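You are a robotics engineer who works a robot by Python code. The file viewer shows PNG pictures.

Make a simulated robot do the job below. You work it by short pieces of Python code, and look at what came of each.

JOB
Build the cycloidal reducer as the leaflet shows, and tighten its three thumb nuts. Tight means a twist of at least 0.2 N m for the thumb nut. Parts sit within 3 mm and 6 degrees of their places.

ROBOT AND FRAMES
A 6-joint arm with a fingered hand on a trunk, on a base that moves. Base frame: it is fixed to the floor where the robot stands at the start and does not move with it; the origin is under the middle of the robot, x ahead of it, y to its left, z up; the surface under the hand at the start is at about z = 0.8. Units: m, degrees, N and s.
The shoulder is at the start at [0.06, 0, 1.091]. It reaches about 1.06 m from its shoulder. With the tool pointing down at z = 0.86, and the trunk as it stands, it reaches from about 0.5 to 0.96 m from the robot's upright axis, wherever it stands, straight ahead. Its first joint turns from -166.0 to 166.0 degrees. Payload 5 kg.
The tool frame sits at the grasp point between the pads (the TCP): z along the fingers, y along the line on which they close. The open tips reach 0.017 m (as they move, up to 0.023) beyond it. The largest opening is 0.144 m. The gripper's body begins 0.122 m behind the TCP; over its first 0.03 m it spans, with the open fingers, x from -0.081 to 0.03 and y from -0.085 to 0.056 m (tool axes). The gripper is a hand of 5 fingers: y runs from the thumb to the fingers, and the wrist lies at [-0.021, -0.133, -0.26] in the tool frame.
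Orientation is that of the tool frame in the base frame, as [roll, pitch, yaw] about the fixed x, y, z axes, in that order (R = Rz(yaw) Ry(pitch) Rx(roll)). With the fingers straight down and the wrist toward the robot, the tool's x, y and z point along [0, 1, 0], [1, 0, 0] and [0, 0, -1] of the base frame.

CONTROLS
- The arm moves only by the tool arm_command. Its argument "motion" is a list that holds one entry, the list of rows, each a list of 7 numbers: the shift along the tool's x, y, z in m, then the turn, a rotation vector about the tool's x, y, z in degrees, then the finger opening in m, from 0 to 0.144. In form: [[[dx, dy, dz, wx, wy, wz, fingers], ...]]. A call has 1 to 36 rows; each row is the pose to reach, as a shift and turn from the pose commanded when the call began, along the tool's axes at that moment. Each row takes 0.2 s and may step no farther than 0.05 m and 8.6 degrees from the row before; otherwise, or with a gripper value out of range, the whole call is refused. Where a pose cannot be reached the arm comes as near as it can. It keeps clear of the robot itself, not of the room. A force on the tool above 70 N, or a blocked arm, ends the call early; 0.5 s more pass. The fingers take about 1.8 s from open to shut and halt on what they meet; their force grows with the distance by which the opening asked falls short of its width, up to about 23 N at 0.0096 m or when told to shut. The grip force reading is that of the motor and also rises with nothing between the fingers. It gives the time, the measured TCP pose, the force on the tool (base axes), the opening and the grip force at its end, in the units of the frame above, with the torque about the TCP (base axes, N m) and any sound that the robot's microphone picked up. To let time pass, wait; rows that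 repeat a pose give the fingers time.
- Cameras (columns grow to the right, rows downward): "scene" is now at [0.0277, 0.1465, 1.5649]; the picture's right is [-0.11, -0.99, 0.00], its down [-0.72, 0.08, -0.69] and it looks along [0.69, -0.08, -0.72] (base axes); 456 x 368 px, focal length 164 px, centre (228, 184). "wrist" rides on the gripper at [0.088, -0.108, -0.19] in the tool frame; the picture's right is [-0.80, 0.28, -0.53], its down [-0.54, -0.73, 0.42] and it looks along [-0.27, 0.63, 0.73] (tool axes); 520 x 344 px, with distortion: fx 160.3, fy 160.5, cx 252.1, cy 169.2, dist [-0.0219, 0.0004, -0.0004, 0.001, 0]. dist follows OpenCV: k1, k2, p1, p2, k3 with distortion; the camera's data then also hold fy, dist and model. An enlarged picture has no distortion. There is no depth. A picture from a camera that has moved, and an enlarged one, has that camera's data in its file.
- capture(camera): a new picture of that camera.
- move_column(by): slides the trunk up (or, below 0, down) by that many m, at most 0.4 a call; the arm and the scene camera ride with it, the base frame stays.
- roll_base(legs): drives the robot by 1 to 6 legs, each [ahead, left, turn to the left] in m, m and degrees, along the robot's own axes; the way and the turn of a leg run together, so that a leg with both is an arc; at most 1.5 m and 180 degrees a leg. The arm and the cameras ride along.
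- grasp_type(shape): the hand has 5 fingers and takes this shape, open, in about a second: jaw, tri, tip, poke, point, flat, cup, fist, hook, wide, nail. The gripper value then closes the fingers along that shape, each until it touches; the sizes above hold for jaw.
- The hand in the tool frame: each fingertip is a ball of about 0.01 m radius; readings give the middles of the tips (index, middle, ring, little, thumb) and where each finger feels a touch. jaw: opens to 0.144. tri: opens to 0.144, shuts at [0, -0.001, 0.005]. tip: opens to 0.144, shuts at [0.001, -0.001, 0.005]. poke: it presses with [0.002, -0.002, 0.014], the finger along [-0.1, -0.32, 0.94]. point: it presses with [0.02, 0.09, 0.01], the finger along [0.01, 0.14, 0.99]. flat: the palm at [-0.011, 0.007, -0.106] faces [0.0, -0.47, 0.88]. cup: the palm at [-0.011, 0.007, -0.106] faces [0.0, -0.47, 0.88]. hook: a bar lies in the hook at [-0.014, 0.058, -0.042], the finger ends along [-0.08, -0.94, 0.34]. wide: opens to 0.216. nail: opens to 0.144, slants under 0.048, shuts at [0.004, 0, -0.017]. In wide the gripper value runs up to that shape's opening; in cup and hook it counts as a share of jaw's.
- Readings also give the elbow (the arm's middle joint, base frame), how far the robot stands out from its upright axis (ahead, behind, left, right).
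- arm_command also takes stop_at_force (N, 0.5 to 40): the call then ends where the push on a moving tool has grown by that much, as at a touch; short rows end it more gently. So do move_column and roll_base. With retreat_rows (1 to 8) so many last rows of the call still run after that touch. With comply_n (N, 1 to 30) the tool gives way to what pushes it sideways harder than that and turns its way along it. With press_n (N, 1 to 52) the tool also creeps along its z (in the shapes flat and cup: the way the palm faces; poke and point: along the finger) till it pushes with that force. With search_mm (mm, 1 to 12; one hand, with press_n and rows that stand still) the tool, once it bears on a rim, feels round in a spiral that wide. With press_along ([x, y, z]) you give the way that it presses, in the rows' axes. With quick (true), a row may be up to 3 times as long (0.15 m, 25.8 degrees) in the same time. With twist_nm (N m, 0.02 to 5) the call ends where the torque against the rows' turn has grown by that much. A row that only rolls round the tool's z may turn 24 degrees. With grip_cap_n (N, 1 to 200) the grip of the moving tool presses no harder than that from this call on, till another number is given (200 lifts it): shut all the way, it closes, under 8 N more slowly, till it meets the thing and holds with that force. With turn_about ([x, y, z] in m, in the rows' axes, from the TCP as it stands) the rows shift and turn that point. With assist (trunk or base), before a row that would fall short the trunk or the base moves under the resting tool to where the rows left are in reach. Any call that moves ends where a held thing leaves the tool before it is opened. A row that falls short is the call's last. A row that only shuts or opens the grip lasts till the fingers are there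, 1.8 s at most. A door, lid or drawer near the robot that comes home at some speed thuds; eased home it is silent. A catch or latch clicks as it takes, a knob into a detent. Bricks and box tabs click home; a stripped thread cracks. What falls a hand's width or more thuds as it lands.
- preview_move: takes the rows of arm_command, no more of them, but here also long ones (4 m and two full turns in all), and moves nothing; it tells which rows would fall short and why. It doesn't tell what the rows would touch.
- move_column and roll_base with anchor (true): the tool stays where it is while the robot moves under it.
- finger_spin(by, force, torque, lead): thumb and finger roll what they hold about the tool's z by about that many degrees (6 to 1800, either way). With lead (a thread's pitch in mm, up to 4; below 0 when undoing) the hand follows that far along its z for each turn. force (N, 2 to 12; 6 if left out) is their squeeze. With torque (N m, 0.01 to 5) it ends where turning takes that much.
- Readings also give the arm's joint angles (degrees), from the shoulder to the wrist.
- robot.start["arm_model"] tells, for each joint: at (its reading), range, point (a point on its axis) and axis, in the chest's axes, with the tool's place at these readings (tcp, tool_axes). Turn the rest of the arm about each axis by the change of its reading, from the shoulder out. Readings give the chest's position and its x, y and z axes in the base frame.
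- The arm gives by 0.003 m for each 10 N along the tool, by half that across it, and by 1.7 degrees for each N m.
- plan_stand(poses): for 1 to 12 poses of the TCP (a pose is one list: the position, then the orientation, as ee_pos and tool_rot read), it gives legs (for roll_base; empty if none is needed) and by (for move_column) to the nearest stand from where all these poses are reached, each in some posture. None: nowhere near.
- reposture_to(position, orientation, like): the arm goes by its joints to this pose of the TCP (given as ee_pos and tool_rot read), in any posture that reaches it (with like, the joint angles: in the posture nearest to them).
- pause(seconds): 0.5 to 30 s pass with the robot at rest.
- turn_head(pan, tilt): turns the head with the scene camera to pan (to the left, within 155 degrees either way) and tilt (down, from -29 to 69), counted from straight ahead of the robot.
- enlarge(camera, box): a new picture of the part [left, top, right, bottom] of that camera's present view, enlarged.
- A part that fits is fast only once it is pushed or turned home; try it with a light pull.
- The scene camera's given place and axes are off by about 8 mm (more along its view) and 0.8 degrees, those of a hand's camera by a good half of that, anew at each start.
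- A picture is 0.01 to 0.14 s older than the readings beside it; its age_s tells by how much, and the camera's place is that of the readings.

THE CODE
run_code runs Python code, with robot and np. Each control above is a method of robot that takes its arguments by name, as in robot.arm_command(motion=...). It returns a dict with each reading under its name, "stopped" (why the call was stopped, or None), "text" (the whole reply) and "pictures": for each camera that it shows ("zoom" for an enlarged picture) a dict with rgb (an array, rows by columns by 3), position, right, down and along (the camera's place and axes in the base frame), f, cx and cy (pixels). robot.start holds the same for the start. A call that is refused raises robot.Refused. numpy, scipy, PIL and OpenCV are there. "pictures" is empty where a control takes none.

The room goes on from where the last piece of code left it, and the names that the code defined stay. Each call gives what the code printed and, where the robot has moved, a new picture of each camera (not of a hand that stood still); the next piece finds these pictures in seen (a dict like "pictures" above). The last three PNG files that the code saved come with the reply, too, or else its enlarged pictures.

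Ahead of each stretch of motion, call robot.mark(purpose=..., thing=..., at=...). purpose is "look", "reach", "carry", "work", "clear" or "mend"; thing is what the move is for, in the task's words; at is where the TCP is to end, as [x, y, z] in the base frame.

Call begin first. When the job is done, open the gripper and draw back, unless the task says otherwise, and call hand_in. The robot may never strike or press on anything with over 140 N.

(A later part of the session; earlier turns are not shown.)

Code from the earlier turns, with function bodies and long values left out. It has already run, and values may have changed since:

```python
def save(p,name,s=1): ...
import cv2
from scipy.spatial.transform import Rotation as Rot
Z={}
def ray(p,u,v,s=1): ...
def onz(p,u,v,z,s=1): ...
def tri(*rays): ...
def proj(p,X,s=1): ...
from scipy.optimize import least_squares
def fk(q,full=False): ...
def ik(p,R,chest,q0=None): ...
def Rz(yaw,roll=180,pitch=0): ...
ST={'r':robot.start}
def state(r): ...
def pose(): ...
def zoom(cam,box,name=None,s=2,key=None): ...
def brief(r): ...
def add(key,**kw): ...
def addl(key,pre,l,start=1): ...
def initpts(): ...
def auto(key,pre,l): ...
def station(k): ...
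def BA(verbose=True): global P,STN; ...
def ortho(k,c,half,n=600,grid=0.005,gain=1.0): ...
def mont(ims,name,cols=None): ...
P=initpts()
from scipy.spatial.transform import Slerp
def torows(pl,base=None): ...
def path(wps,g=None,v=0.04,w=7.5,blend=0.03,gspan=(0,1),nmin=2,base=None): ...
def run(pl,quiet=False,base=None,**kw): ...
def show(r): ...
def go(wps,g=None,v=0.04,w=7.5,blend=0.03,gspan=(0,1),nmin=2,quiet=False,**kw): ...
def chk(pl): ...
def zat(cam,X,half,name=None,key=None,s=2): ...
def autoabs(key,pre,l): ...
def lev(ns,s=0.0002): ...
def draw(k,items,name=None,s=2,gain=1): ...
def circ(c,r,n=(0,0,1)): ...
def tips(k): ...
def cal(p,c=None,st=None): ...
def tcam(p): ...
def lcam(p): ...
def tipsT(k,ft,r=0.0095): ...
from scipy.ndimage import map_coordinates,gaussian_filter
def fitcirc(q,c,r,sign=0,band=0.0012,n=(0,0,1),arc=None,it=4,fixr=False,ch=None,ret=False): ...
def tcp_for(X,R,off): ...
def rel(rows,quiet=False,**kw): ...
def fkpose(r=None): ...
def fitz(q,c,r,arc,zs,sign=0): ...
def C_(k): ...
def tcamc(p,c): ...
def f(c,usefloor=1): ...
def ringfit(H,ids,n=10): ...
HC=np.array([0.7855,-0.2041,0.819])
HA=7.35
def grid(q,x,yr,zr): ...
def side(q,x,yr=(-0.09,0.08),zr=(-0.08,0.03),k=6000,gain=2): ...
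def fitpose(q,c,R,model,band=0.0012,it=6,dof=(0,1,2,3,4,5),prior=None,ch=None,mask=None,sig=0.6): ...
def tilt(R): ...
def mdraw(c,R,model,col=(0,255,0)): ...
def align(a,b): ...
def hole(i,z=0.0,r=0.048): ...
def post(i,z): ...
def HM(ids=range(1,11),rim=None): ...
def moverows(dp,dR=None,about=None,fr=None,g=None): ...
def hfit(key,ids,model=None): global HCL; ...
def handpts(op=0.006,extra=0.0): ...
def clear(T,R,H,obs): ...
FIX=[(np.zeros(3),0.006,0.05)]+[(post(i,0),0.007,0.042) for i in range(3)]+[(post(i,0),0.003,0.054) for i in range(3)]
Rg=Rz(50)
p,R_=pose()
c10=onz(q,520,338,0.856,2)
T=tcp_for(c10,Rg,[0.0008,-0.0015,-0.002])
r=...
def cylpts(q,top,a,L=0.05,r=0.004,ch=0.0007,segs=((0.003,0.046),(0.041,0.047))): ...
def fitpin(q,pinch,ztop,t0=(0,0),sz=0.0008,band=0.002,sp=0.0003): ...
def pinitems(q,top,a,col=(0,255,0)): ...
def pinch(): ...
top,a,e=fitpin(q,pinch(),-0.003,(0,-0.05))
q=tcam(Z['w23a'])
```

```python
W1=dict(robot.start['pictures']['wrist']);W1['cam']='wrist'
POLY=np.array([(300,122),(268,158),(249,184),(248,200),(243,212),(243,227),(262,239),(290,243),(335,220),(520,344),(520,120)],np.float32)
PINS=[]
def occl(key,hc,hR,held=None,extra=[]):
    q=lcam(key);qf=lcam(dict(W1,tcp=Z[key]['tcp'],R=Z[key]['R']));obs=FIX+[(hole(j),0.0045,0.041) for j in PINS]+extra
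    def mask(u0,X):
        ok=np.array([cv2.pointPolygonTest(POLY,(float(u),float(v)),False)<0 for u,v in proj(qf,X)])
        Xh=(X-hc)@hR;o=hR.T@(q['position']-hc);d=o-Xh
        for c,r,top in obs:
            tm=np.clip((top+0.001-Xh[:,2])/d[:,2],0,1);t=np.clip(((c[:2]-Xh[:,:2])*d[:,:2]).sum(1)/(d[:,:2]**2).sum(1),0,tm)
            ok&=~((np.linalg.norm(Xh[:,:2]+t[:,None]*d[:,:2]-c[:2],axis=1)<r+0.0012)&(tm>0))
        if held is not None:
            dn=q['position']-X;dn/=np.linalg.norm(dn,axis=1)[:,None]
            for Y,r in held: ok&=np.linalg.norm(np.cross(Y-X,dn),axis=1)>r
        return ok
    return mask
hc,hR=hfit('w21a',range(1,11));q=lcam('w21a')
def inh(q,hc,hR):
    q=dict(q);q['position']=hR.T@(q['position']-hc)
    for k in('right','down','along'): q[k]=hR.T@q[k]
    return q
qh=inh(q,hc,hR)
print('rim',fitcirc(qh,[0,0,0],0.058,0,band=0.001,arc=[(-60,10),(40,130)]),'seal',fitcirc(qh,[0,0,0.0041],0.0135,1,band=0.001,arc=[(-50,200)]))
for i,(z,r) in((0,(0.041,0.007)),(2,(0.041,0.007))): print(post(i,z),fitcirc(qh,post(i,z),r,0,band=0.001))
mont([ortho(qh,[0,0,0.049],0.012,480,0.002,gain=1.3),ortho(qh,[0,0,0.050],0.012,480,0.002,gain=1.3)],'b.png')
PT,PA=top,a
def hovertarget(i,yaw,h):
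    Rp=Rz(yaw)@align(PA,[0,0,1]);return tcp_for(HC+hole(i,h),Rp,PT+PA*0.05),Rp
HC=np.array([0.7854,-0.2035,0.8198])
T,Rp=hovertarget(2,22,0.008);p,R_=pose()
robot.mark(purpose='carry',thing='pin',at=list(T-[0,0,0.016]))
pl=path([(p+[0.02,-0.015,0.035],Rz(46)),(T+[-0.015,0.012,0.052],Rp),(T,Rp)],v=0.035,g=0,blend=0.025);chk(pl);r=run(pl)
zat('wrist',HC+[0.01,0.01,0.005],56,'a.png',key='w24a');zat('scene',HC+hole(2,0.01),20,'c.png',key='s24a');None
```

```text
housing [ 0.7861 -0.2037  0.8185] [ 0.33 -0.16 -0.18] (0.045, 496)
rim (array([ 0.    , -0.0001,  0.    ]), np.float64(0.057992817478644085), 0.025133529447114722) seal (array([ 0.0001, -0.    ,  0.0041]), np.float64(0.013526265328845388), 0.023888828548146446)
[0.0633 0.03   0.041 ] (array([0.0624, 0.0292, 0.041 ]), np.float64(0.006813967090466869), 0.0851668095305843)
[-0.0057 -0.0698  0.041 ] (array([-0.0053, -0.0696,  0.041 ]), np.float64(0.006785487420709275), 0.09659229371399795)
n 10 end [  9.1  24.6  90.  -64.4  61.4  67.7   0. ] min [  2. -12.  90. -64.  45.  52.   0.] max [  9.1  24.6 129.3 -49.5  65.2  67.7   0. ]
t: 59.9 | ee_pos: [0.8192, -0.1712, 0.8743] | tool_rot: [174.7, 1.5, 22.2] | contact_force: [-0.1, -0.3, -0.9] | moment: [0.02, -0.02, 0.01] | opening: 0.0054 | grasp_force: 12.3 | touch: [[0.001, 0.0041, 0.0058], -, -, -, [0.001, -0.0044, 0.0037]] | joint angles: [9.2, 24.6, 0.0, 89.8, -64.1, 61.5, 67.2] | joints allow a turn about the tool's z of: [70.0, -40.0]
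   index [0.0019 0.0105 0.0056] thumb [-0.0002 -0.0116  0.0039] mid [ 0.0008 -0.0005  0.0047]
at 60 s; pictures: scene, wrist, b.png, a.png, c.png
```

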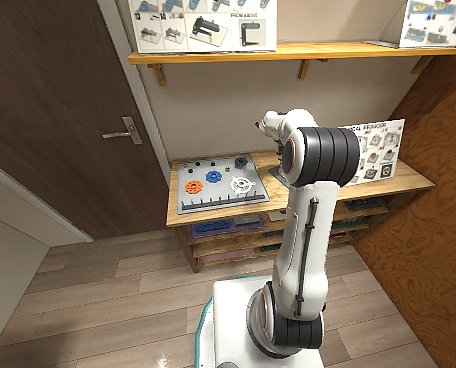

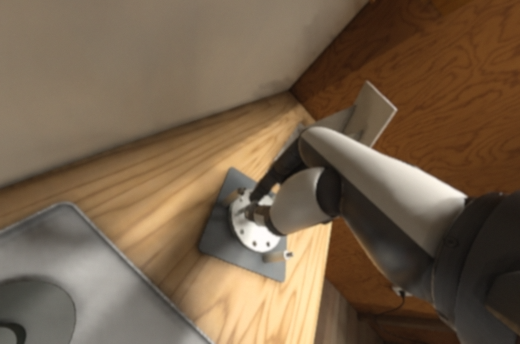

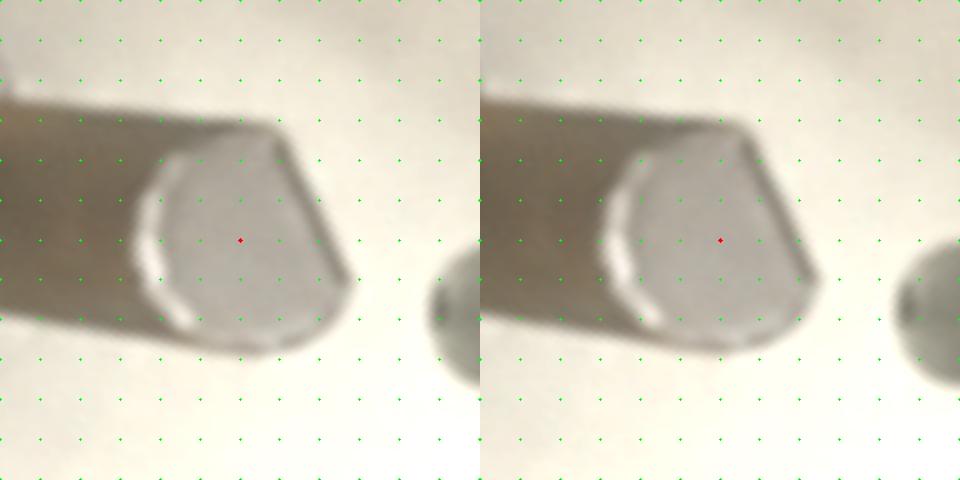

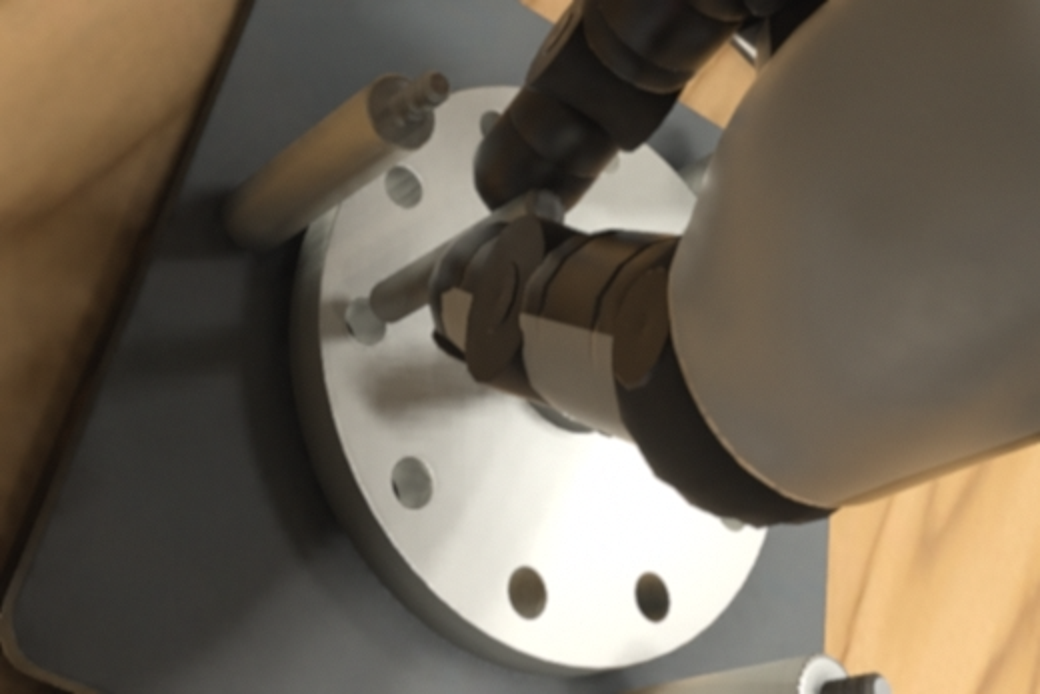

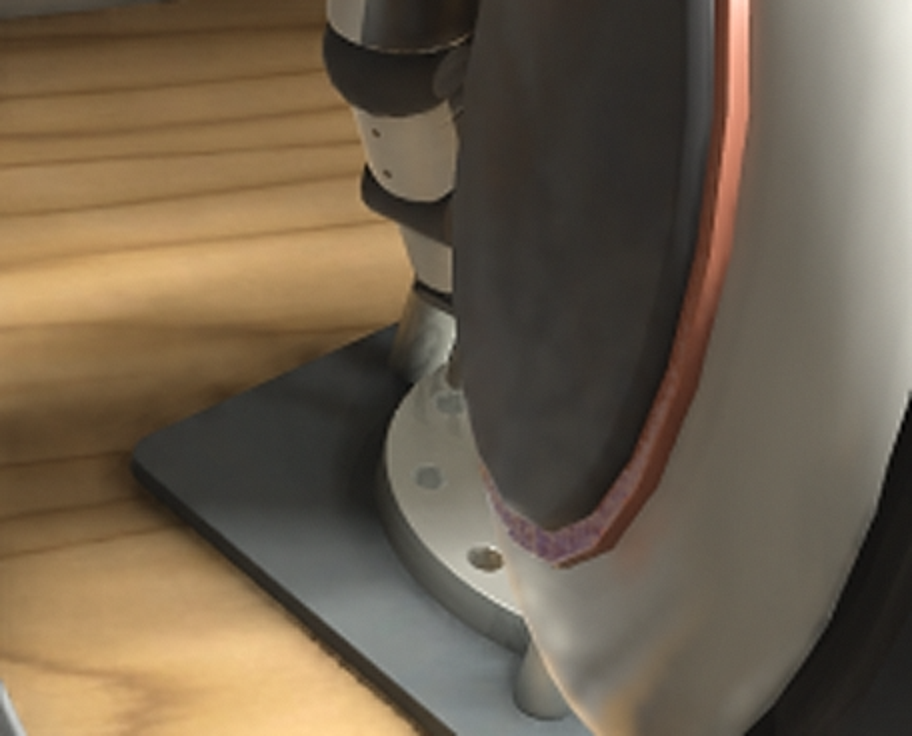

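```python
def post(i,z): a=np.radians(HA+18+120*i);return np.array([0.0694*np.cos(a),0.0694*np.sin(a),z])
FIX=[(np.zeros(3),0.006,0.05)]+[(post(i,0),0.007,0.041) for i in range(3)]+[(post(i,0),0.003,0.054) for i in range(3)]
def hmodel(key):
    q=lcam(key);az=np.degrees(np.arctan2(*(q['position']-HC)[1::-1]))
    return [(hole(i),0.0043,0) for i in range(1,11) if i not in PINS]+[((0,0,0),0.058,0,[(az+105,az+255)]),((0,0,0),0.058,0,[(az-75,az+75)]),((0,0,0.0041),0.01353,1),((0,0,0.0041),0.00845,-1)]
def hfit2(key,held=None,model=None,extra=[],c0=None):
    q=lcam(key);c=HC.copy() if c0 is None else c0;R=np.eye(3);m=model or hmodel(key)
    for band,dof,it in((0.003,(0,1,5),4),(0.0012,(0,1,2,3,4,5),5)):
        c,R,e,sd=fitpose(q,c,R,m,band=band,it=it,dof=dof,prior=[0.003,0.003,0.001]+[0.004]*3,mask=occl(key,c,R,held,extra))
    print('housing',c,np.degrees(Rot.from_matrix(R).as_rotvec()).round(2),e,'sd z',round(sd[2]*1000,2));return c,R
def pinview(i,tag,refit=True):
    global PT,PA
    p,R_=pose();zat('wrist',(HC+HC+hole(i,0))/2,62,key=tag+'h');zat('wrist',p+R_@(PT+PA*0.032),30,key=tag+'p')
    if refit:
        top,a,e=fitpin(tcam(Z[tag+'p']),pinch(),PT[2],PA[:2]/PA[2],sz=0.0004,band=0.0012);print('pin',top,top+a*0.05,np.degrees(a[:2]).round(1),e);PT,PA=top,a
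    held=[(p+R_@(PT+PA*t),0.0055) for t in np.linspace(0,0.05,12)]
    hc,hR=hfit2(tag+'h',held);b=hR.T@(p+R_@(PT+PA*0.05)-hc)-hole(i);print('pin end from hole (mm)',(b*1000).round(2),'tilt',tilt(hR.T@R_@align([0,0,1],PA)).round(1))
    q=lcam(tag+'p');im1=draw(q,pinitems(q,p+R_@PT,R_@PA)+mdraw(hc,hR,[(hole(i),0.0043,0)],(255,0,0)),gain=1.2)
    im2=draw(lcam(tag+'h'),mdraw(hc,hR,hmodel(tag+'h'),(255,0,0)),gain=1.1)
    mont([im1[:,130:830],im2[:,170:870]],'a.png');return hc,hR,b
hc,hR,b=pinview(2,'w25')
```

```text
pin [ 0.0005  0.0009 -0.0038] [ 0.0024 -0.0038  0.046 ] [ 2.1 -5.4] [0.1, 0.11, 0.05, 0.09]
housing [ 0.7845 -0.2041  0.8192] [ 0.06 -0.16  0.18] (0.054, 270) sd z 0.2
pin end from hole (mm) [ 1.22 -0.07  8.78] tilt [0.4 0.3]
at 60 s; pictures: a.png
```

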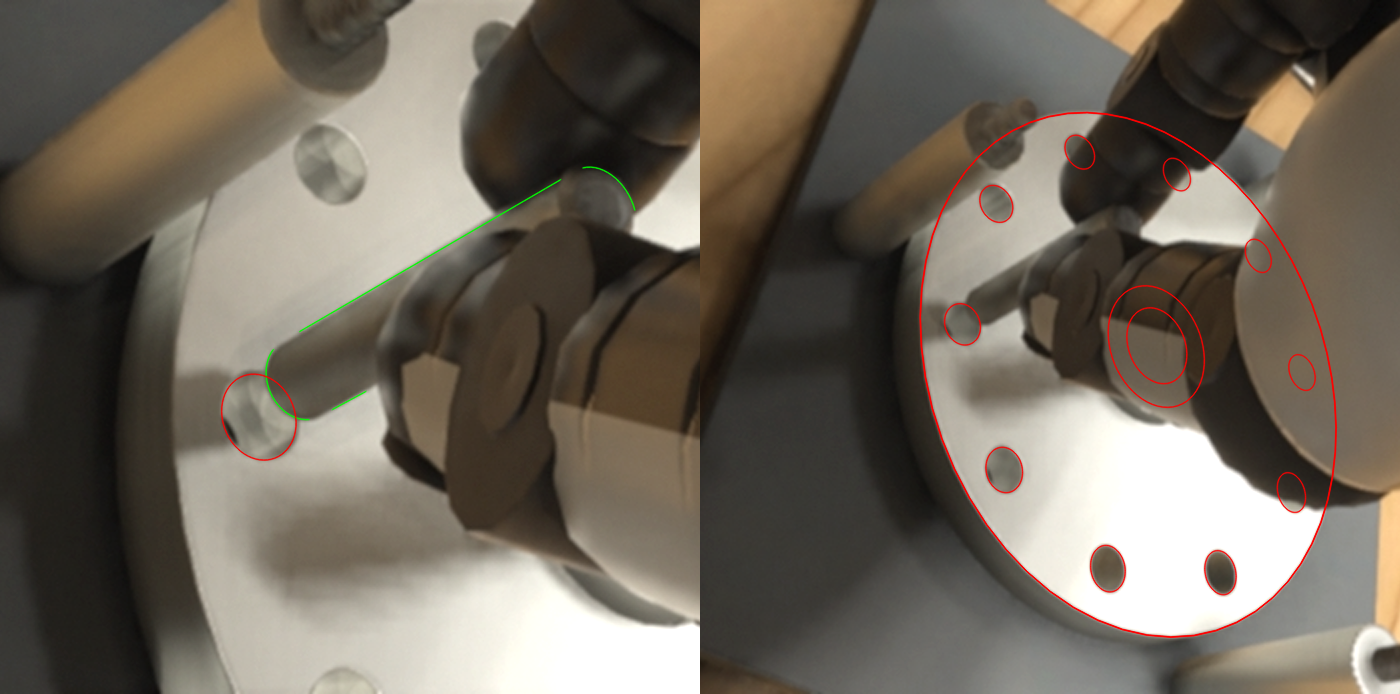

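```python
def approach(hR,b,h):
    lat=-hR@np.array([b[0],b[1],0]);ax=hR[:,2];d=b[2]-h
    return run(moverows([lat*0.7-ax*d*0.45,lat-ax*d]),quiet=True)
r=approach(hR,b,0.002);print(r['ee_pos'])
hc,hR,b=pinview(2,'w26')
```

```text
[0.8186, -0.17, 0.868]
pin [ 0.0008  0.0009 -0.0036] [ 0.0024 -0.0039  0.0462] [ 1.8 -5.6] [0.08, 0.11, 0.03, 0.08]
housing [ 0.7856 -0.2036  0.8189] [-0.06 -0.07  0.02] (0.054, 233) sd z 0.19
pin end from hole (mm) [-0.69  0.54  2.73] tilt [0.1 0.2]
at 61 s; pictures: scene, wrist, a.png
```

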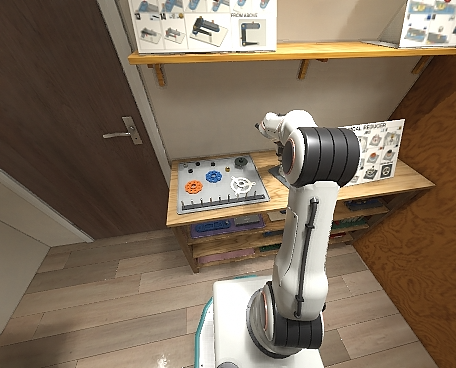

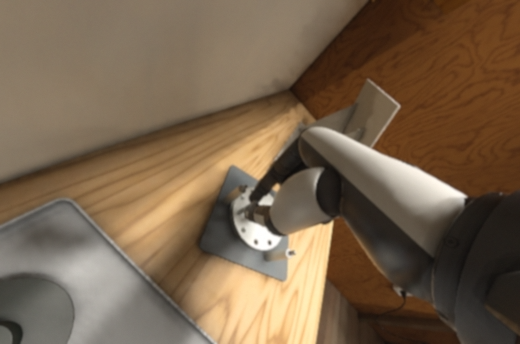

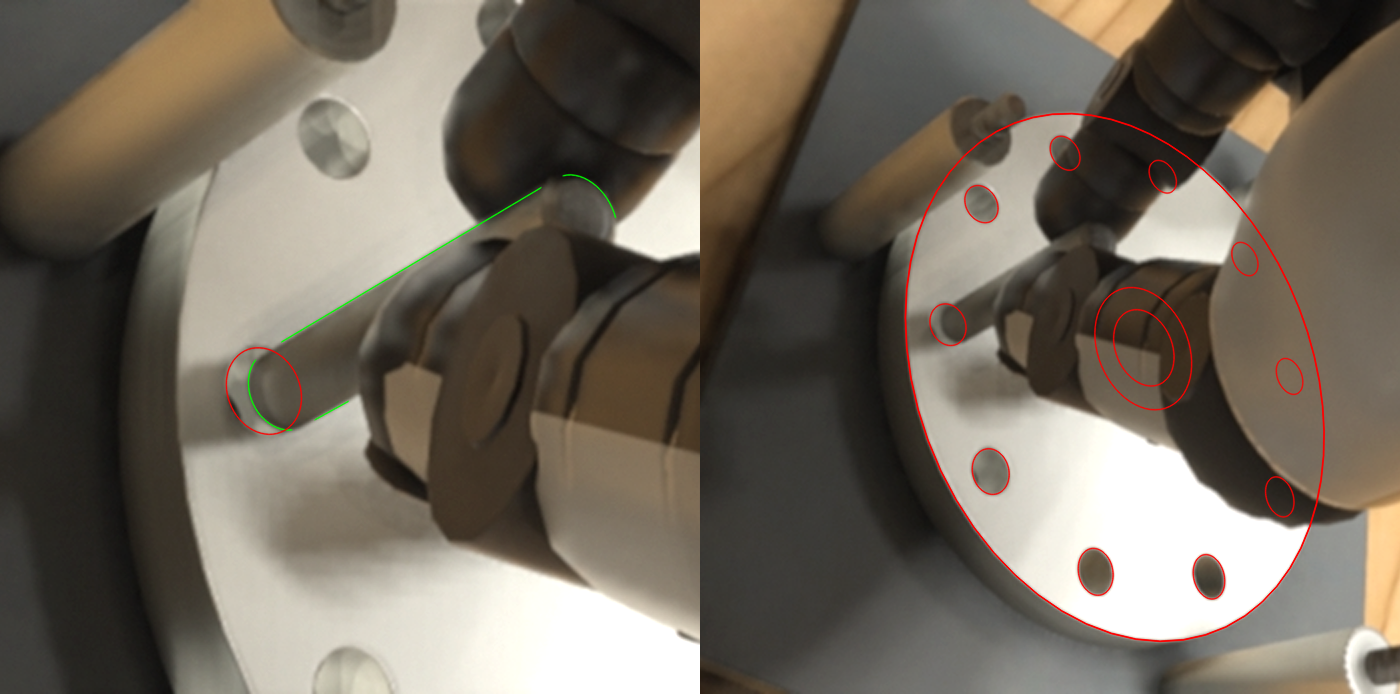

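```python
lat=-0.6*hR@np.array([b[0],b[1],0]);ax=hR[:,2]
r=run(moverows([lat-ax*z for z in(0.001,0.0025,0.004,0.0055,0.007,0.009,0.011,0.013,0.015)]),stop_at_force=2.5)
hc,hR,b=pinview(2,'w27',refit=False)
```

```text
t: 63.9 | ee_pos: [0.8184, -0.1709, 0.8571] | tool_rot: [174.7, 1.6, 22.0] | contact_force: [0.0, -0.2, 0.9] | moment: [-0.02, -0.01, -0.04] | opening: 0.0055 | grasp_force: 12.2 | touch: [[0.001, 0.0039, 0.0052], -, -, -, [0.0002, -0.0035, 0.0041]] | joint angles: [9.2, 25.4, 0.0, 91.2, -64.9, 59.7, 70.0] | joints allow a turn about the tool's z of: [80.0, -40.0] | stopped in row 9: the force on the tool changed by as much as was asked; the commanded pose now lies on the row's line, as far along as the tool got
   index [0.0019 0.0105 0.0056] thumb [-0.0002 -0.0116  0.0039] mid [ 0.0008 -0.0005  0.0047]
housing [ 0.7844 -0.2043  0.8199] [-0.04 -0.04  0.02] (0.055, 180) sd z 0.19
pin end from hole (mm) [ 0.24  0.51 -9.18] tilt [0.1 0.4]
at 64 s; pictures: scene, wrist, a.png
```

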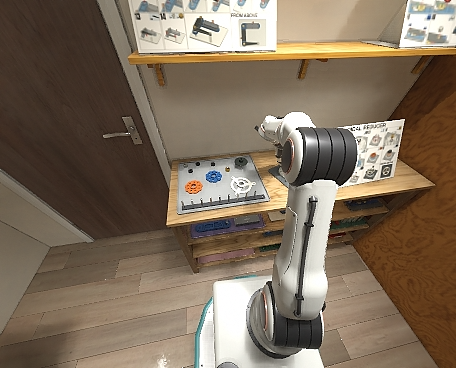

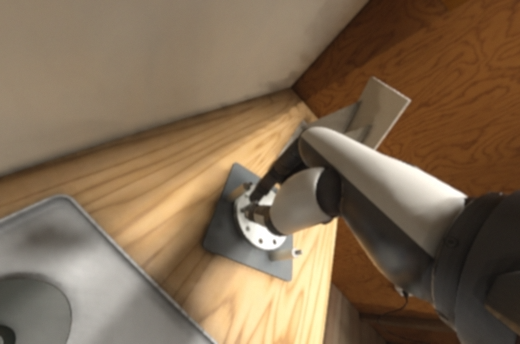

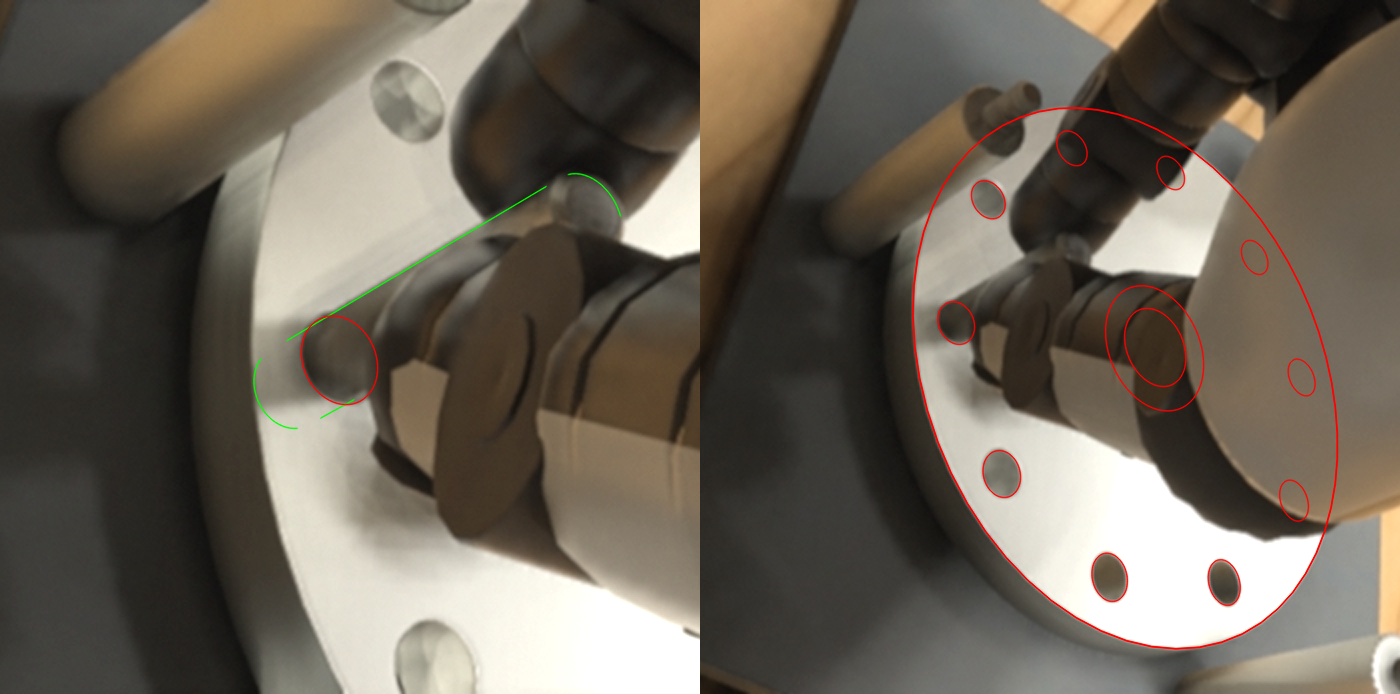

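```python
def fitstand(q,c,band=0.004):
    im=gaussian_filter(np.asarray(q['rgb']).astype(float),(1.0,1.0,0));c=np.array(c,float);a=np.array([0,0,-1.]);ppm=q['f']/0.24
    def pts(c):
        X,O,tag=cylpts(q,c,a,segs=((0.002,0.018),(0.001,0.007)));k=tag<2;X,O,tag=X[k],O[k],tag[k]
        e1=c-q['position'];e1[2]=0;e1/=np.linalg.norm(e1);e2=np.cross(a,e1);n=np.array([e1*np.cos(t)+e2*np.sin(t) for t in np.radians(np.linspace(-80,80,36))])
        return np.r_[X,c+a*0.0007+n*0.004],np.r_[O,n],np.r_[tag,np.full(36,3)]
    Gx=np.gradient(im,axis=1);Gy=np.gradient(im,axis=0);den=im.mean(-1)+40
    X,O,tag=pts(c);u0=proj(q,X);t=proj(q,X+1e-4*np.where((tag<2)[:,None],a,np.cross(a,O)))-u0;n=np.stack([t[:,1],-t[:,0]],1);n/=np.linalg.norm(n,axis=1)[:,None]
    def score(d):
        uv=proj(q,X+[d[0],d[1],0]);co=[uv[:,1],uv[:,0]]
        G=np.stack([map_coordinates(Gx[...,k],co,order=1,mode='nearest')*n[:,0]+map_coordinates(Gy[...,k],co,order=1,mode='nearest')*n[:,1] for k in range(3)],1);m=G.mean(1,keepdims=True)
        return np.sqrt(np.sqrt(m[:,0]**2+4*((G-m)**2).sum(1))/map_coordinates(den,co,order=1,mode='nearest')).sum()
    best=np.zeros(2)
    for rng,st in((band,0.0003),(0.0004,0.0001)):
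        ds=[best+[x,y] for x in np.arange(-rng,rng+1e-9,st) for y in np.arange(-rng,rng+1e-9,st)];best=ds[int(np.argmax([score(d) for d in ds]))]
    c=c+[best[0],best[1],0];X,O,tag=pts(c);return c,[(X[tag==k],(0,255,0)) for k in(0,1,3)]
PINCH=np.array([0.0007,-0.0001,-0.002])
def release(g=0.014):
    robot.mark(purpose='clear',thing='pin',at=list(pose()[0]+[0,0,0.04]))
    return rel([[0,0,0,0,0,0,g]],quiet=True)
def topin(k,yaw):
    p,R_=pose();Rg=Rz(yaw);T=tcp_for(P[f'p{k}']*[1,1,0]+[0,0,0.856],Rg,PINCH)
    robot.mark(purpose='reach',thing='pin',at=list(T))
    up=np.array([p[0],p[1],0.912]);ov=np.array([T[0],T[1],0.908])
    pl=path([(p+[0,0,0.028],R_),(up+(ov-up)*0.04,R_),(ov,Rg),(T+[0,0,0.028],Rg),(T,Rg)],g=0.022,v=0.042,w=8,blend=0.022,gspan=(0.25,0.6));chk(pl);return run(pl)
def seepin(k,tag):
    p,R_=pose();zat('wrist',p-[0,0,0.008],35,key=tag);q=lcam(tag);zc=0.856+0.5*(p[2]-fkpose()[0][2]-FKB)
    c,it=fitstand(q,[*P[f'p{k}'][:2],zc]);b=R_.T@(c-p);print('pin top in tool',(b*1000).round(2),'map error',((c-P[f'p{k}'])*1000).round(1));return b,draw(q,it,gain=1.6)
FKB=-0.001
r=release();PINS.append(2);zat('wrist',HC+hole(2,0.025),35,key='w28');im0=draw(lcam('w28'),[(circ(hc+hole(2,0.0405),0.004),(0,255,0))],gain=1.3)
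r=topin(9,75);b,im1=seepin(9,'w29');mont([im0[:,170:870],im1[:,170:870]],'a.png');zat('scene',HC+[0,0,0.02],22,'b.png',key='s29');None
```

```text
n 11 end [  3.4 -14.  136.8 -25.4  25.3  20.5   0. ] min [  3. -17.  90. -64.  25.  14.   0.] max [  9.1  24.6 136.8 -23.7  64.3  68.    0. ]
t: 67.8 | ee_pos: [0.6354, 0.028, 0.8513] | tool_rot: [179.7, 0.2, 74.9] | contact_force: [-0.1, 0.3, -0.4] | moment: [0.01, -0.05, -0.01] | opening: 0.0242 | grasp_force: 0.0 | joint angles: [3.2, -13.7, 0.0, 137.0, -26.8, 24.6, 22.5] | joints allow a turn about the tool's z of: [0.0, 0.0]
   index [0.0007 0.0204 0.0045] thumb [-0.0004 -0.0214  0.0037] mid [ 0.0001 -0.0005  0.0041]
pin top in tool [-0.77 -0.52 -4.62] map error [-0.1 -0.1 -0.1]
at 68 s; pictures: scene, wrist, a.png, b.png
```

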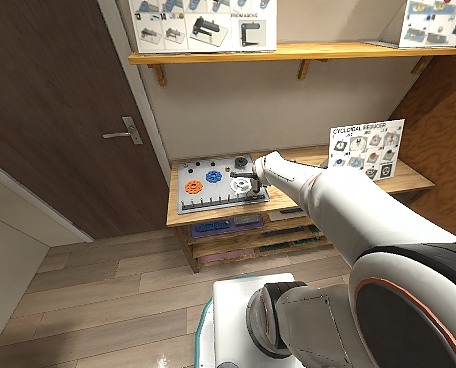

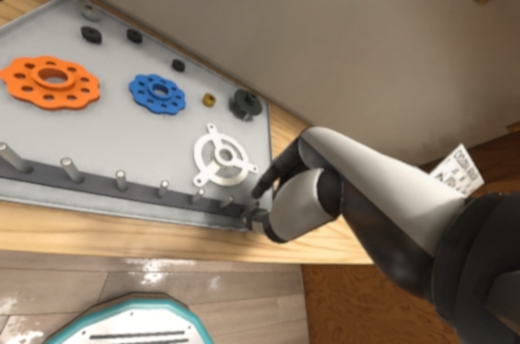

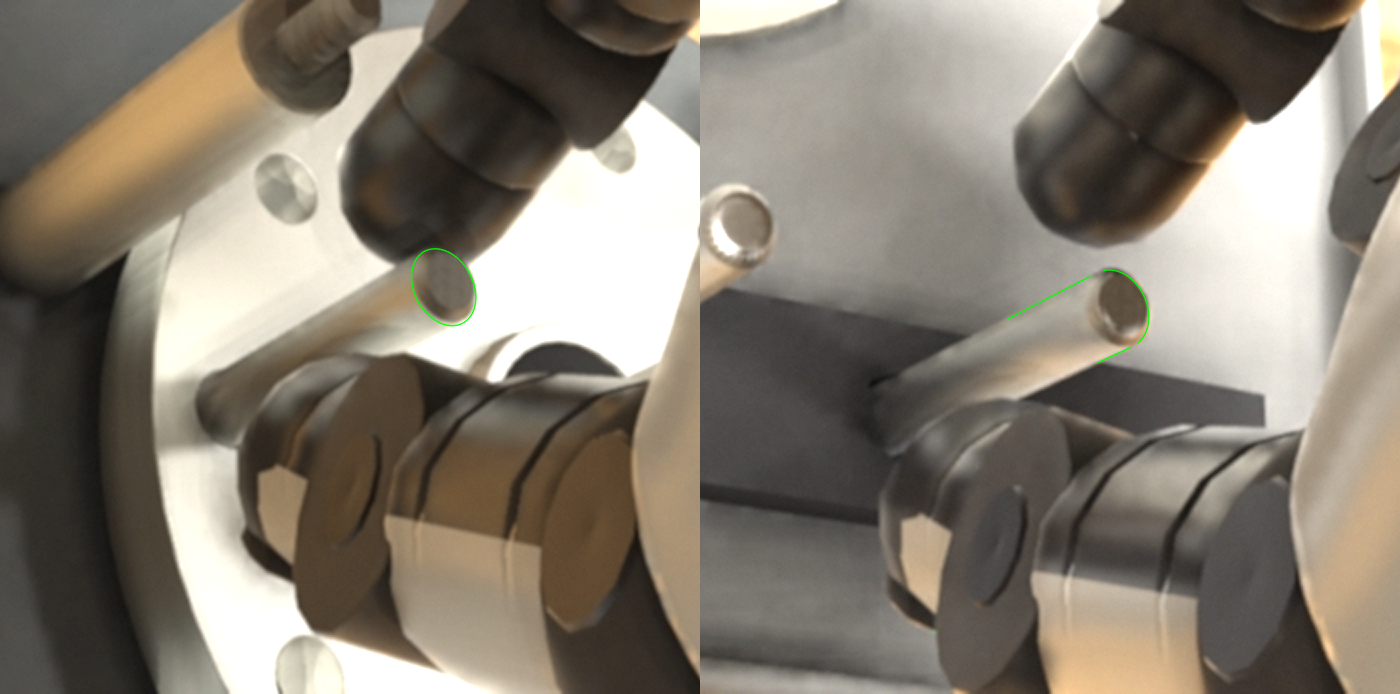

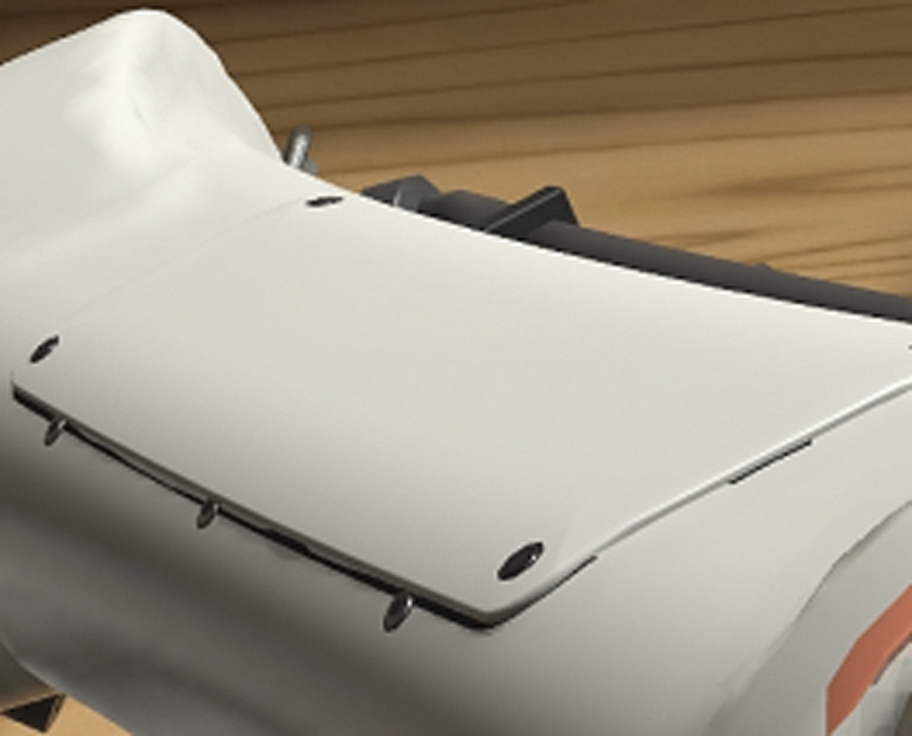

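```python
def grabpin(b):
    global PT,PA
    d=b-PINCH;d[2]=np.clip(d[2],-0.003,0.002)
    r=rel([[d[0],d[1],d[2],0,0,0,0.014],[d[0],d[1],d[2],0,0,0,0.0]],grip_cap_n=12)
    PT=np.array([0.0007,0,b[2]-d[2]]);PA=np.array([0,0,1.])
    return bool(r.get('touch')) and r['touch'][0] is not None and r['touch'][4] is not None and 0.003<r['opening']<0.009
def carrypin(i,yaw,h=0.006):
    T,Rp=hovertarget(i,yaw,h);p,R_=pose()
    robot.mark(purpose='carry',thing='pin',at=list(T-[0,0,h+0.009]))
    zt=0.932;u=(T-p)*[1,1,0];u/=np.linalg.norm(u)
    pl=path([(p+[0,0,0.024],R_),(np.r_[p[:2],0.915]+u*0.012,R_),(np.r_[(p+0.55*(T-p))[:2],zt],Slerp([0,1],Rot.from_matrix([R_,Rp]))(0.6).as_matrix()),(np.r_[T[:2],zt],Rp),(T,Rp)],v=0.04,w=8,g=0,blend=0.02);chk(pl);return run(pl)
if grabpin(b):
    r=carrypin(1,75)
    top,a,e=None,None,None
def pinview(i,tag,refit=True,first=False):
    global PT,PA
    p,R_=pose();zat('wrist',(HC+HC+hole(i,0))/2,62,key=tag+'h');zat('wrist',p+R_@(PT+PA*0.032),30,key=tag+'p')
    if refit:
        top,a,e=fitpin(tcam(Z[tag+'p']),pinch(),PT[2],PA[:2]/PA[2],sz=0.0007 if first else 0.0004,band=0.0025 if first else 0.0012);print('pin',top,top+a*0.05,np.degrees(a[:2]).round(1),e);PT,PA=top,a
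    held=[(p+R_@(PT+PA*t),0.0055) for t in np.linspace(0,0.05,12)]
    hc,hR=hfit2(tag+'h',held);b=hR.T@(p+R_@(PT+PA*0.05)-hc)-hole(i);print('pin end from hole (mm)',(b*1000).round(2),'tilt',tilt(hR.T@R_@align([0,0,1],PA)).round(1))
    q=lcam(tag+'p');im1=draw(q,pinitems(q,p+R_@PT,R_@PA)+mdraw(hc,hR,[(hole(i),0.0043,0)],(255,0,0)),gain=1.2)
    im2=draw(lcam(tag+'h'),mdraw(hc,hR,hmodel(tag+'h'),(255,0,0))+mdraw(hc,hR,[(hole(j,0.04),0.004,0) for j in PINS]),gain=1.1)
    mont([im1[:,130:830],im2[:,170:870]],'a.png');return hc,hR,b
hc,hR,b=pinview(1,'w30',first=True)
```

```text
t: 70.0 | ee_pos: [0.6355, 0.0255, 0.8537] | tool_rot: [179.7, 0.2, 74.8] | contact_force: [-0.9, 0.3, 0.9] | moment: [0.04, 0.02, -0.01] | opening: 0.0019 | grasp_force: 11.4 | touch: [[0.001, 0.0036, 0.0064], -, -, -, [0.0011, -0.0027, 0.0051]] | joint angles: [3.5, -14.0, 0.0, 136.9, -26.1, 25.0, 21.5] | joints allow a turn about the tool's z of: [0.0, 0.0]
   index [0.0013 0.0106 0.0057] thumb [ 0.0002 -0.0113  0.0037] mid [ 0.0008 -0.0003  0.0047]
pin [ 0.0012  0.0006 -0.0032] [0.0007 0.0003 0.0468] [-0.6 -0.4] [0.09, 0.05, 0.06, 0.21]
Traceback (most recent call last):
  File "code63", line 25, in <module>
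    hc,hR,b=pinview(1,'w30',first=True)
            ~~~~~~~^^^^^^^^^^^^^^^^^^^^
  File "code63", line 21, in pinview
    hc,hR=hfit2(tag+'h',held);b=hR.T@(p+R_@(PT+PA*0.05)-hc)-hole(i);print('pin end from hole (mm)',(b*1000).round(2),'tilt',tilt(hR.T@R_@align([0,0,1],PA)).round(1))
          ~~~~~^^^^^^^^^^^^^^
  File "code59", line 9, in hfit2
    c,R,e,sd=fitpose(q,c,R,m,band=band,it=it,dof=dof,prior=[0.003,0.003,0.001]+[0.004]*3,mask=occl(key,c,R,held,extra))
             ~~~~~~~^^^^^^^^^^^^^^^^^^^^^^^^^^^^^^^^^^^^^^^^^^^^^^^^^^^^^^^^^^^^^^^^^^^^^^^^^^^^^^^^^^^^^^^^^^^^^^^^^^^
  File "code43", line 17, in fitpose
    w=np.clip(w/np.percentile(w[ok],60),0,1)*ok;e=u0+d[j][:,None]*n
                ~~~~~~~~~~~~~^^^^^^^^^^
IndexError: index -1 is out of bounds for axis 0 with size 0
at 70 s; pictures: scene, wrist, 218_zoom.png, 220_zoom.png
```

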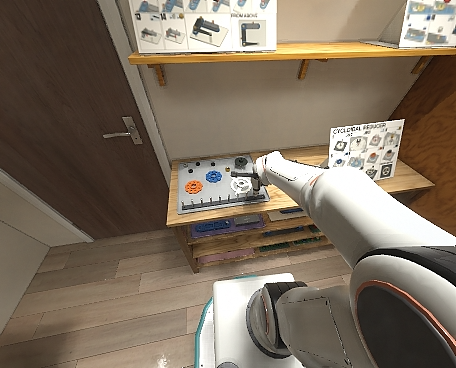

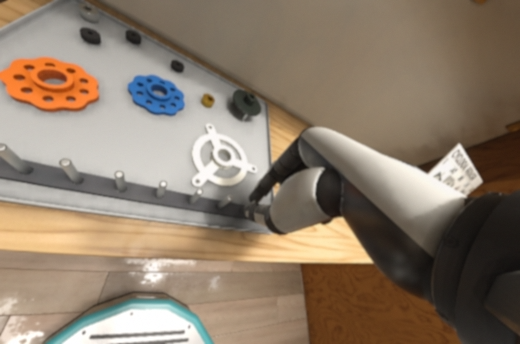

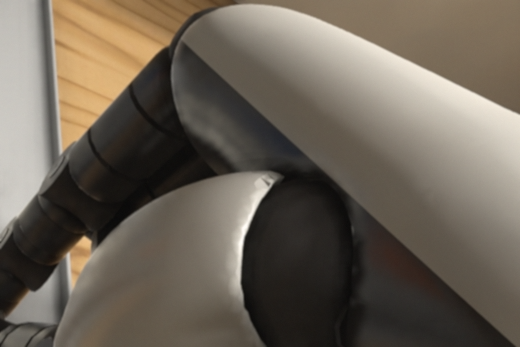

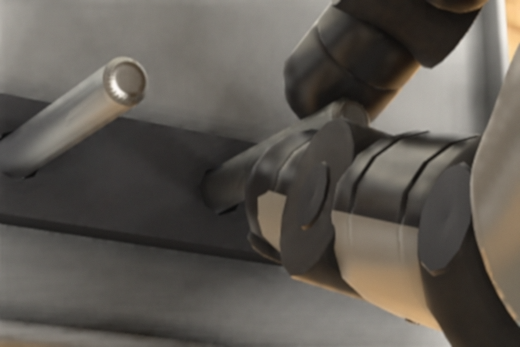

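```python
def grabpin(b):
    global PT,PA
    d=b-PINCH;d[2]=np.clip(d[2],-0.003,0.002)
    r=rel([[d[0],d[1],d[2],0,0,0,0.014],[d[0],d[1],d[2],0,0,0,0.0]],grip_cap_n=12)
    PT=np.array([0.0007,0,b[2]-d[2]]);PA=np.array([0,0,1.]);t=r.get('touch')
    return bool(t) and t[0] is not None and t[4] is not None and r['fingertips'][0][1]-r['fingertips'][4][1]>0.0195
r=carrypin(1,75);hc,hR,b=pinview(1,'w30',first=True)
```

```text
n 12 end [ 25.6  23.8  89.8   4.7  35.1 -29.    0. ] min [  3. -16.  86. -26.  27. -29.   0.] max [ 25.6  23.8 135.7   4.7  42.   19.6   0. ]
t: 73.5 | ee_pos: [0.8334, -0.1986, 0.873] | tool_rot: [179.6, -0.7, 75.3] | contact_force: [0.0, -0.4, 0.0] | moment: [-0.01, -0.01, -0.02] | opening: 0.0019 | grasp_force: 12.1 | touch: [[0.0006, 0.0043, 0.0057], -, -, -, [0.0018, -0.0029, 0.0058]] | joint angles: [25.7, 23.8, 0.0, 89.4, 5.2, 35.6, -29.9] | joints allow a turn about the tool's z of: [0.0, -80.0]
   index [0.0013 0.0106 0.0057] thumb [ 0.0002 -0.0113  0.0037] mid [ 0.0008 -0.0003  0.0047]
pin [ 0.0009  0.0012 -0.0027] [ 0.0028 -0.0025  0.0472] [ 2.2 -4.2] [0.08, 0.04, 0.07, 0.05]
housing [ 0.7847 -0.2038  0.8203] [ 0.3   0.19 -0.05] (0.052, 391) sd z 0.15
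pin end from hole (mm) [-0.18  2.93  5.68] tilt [-2.8  3.4]
at 74 s; pictures: scene, wrist, a.png
```

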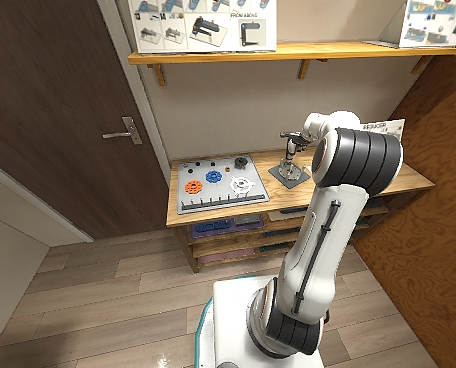

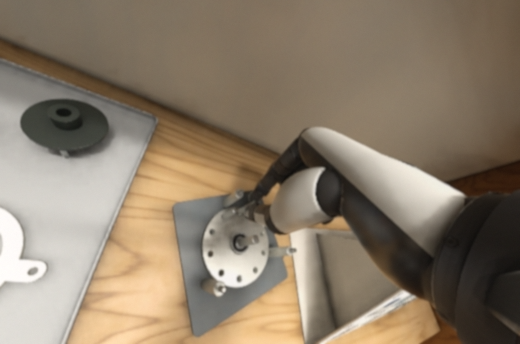

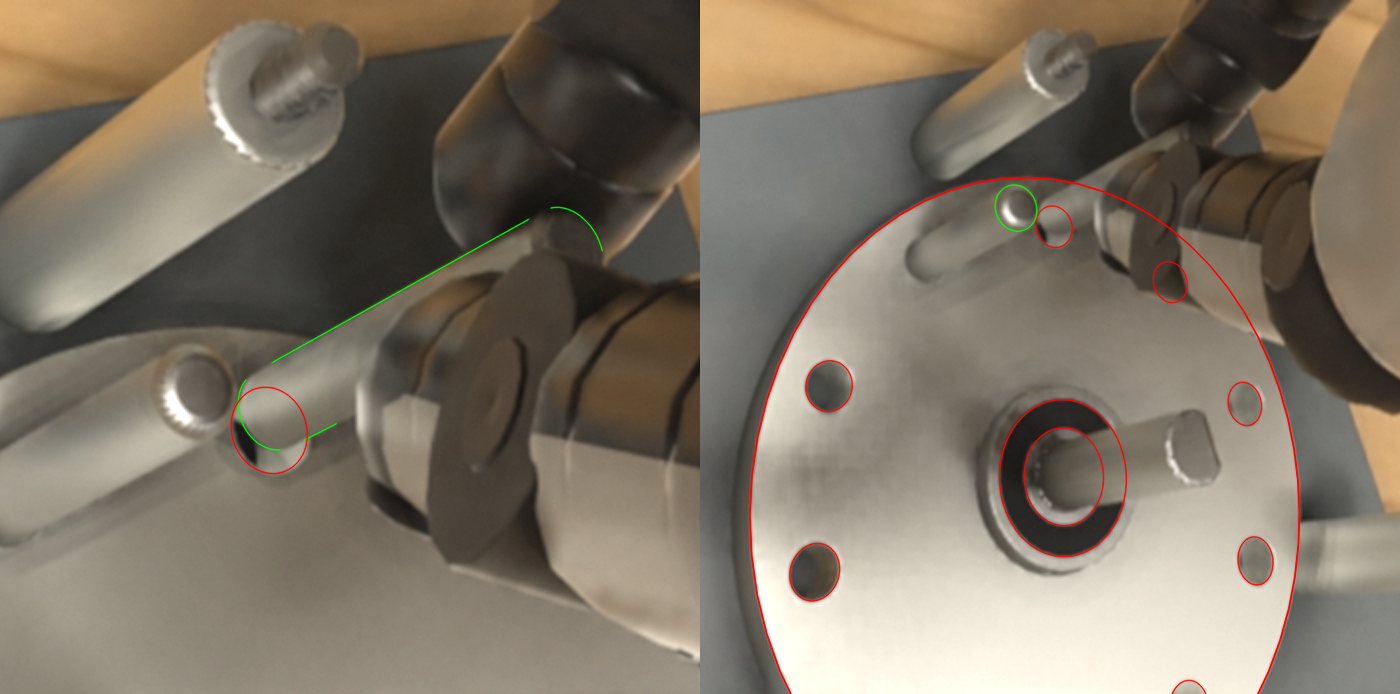

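```python
def approach(hR,b,h):
    p,R_=pose();lat=-hR@np.array([b[0],b[1],0]);ax=hR[:,2];d=b[2]-h;dR=align(-R_@PA,ax)
    return run(moverows([lat*0.7-ax*d*0.4,lat-ax*d],dR,p+R_@(PT+PA*0.05),[0.65,1]),quiet=True)
def insert(hR,b,k=0.7,depth=0.0105):
    lat=-k*hR@np.array([b[0],b[1],0]);ax=hR[:,2];z0=pose()[0][2]
    zs=[b[2]-0.0012]+list(b[2]+np.array([0.0003,0.0018,0.0036,0.0056,0.0076,0.009,depth,depth+0.0015]))
    r=run(moverows([lat-ax*z for z in zs]),stop_at_force=2.5);d=z0-r['ee_pos'][2]-b[2];print('depth mm',round(d*1000,1));return d
r=approach(hR,b,0.0025);hc,hR,b=pinview(1,'w31')
if np.hypot(b[0],b[1])<0.0015: d=insert(hR,b);hc,hR,b=pinview(1,'w32',refit=False)
```

```text
pin [ 0.0011  0.0013 -0.0026] [ 0.0028 -0.0022  0.0473] [ 2.  -3.9] [0.05, 0.03, 0.01, 0.07]
housing [ 0.7846 -0.2037  0.8195] [ 0.31  0.25 -0.03] (0.046, 378) sd z 0.14
pin end from hole (mm) [-0.36  0.79  2.58] tilt [ 0.1 -0.3]
t: 76.9 | ee_pos: [0.8284, -0.1987, 0.8568] | tool_rot: [176.2, 1.9, 75.2] | contact_force: [-0.4, -0.5, 1.6] | moment: [0.01, -0.01, 0.0] | opening: 0.0019 | grasp_force: 12.1 | touch: [[0.0002, 0.0039, 0.0063], -, -, -, [0.0009, -0.0027, 0.0055]] | joint angles: [25.0, 22.0, 0.0, 95.4, 7.2, 26.0, -28.4] | joints allow a turn about the tool's z of: [0.0, 0.0] | stopped in row 9: the force on the tool changed by as much as was asked; the commanded pose now lies on the row's line, as far along as the tool got
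   index [0.0013 0.0106 0.0057] thumb [ 0.0002 -0.0113  0.0037] mid [ 0.0008 -0.0003  0.0047]
depth mm 9.9
housing [ 0.7828 -0.2039  0.8196] [ 0.39  0.15 -0.13] (0.043, 366) sd z 0.14
pin end from hole (mm) [ -0.78   0.04 -10.05] tilt [ 0.  -0.3]
at 77 s; pictures: scene, wrist, a.png
```

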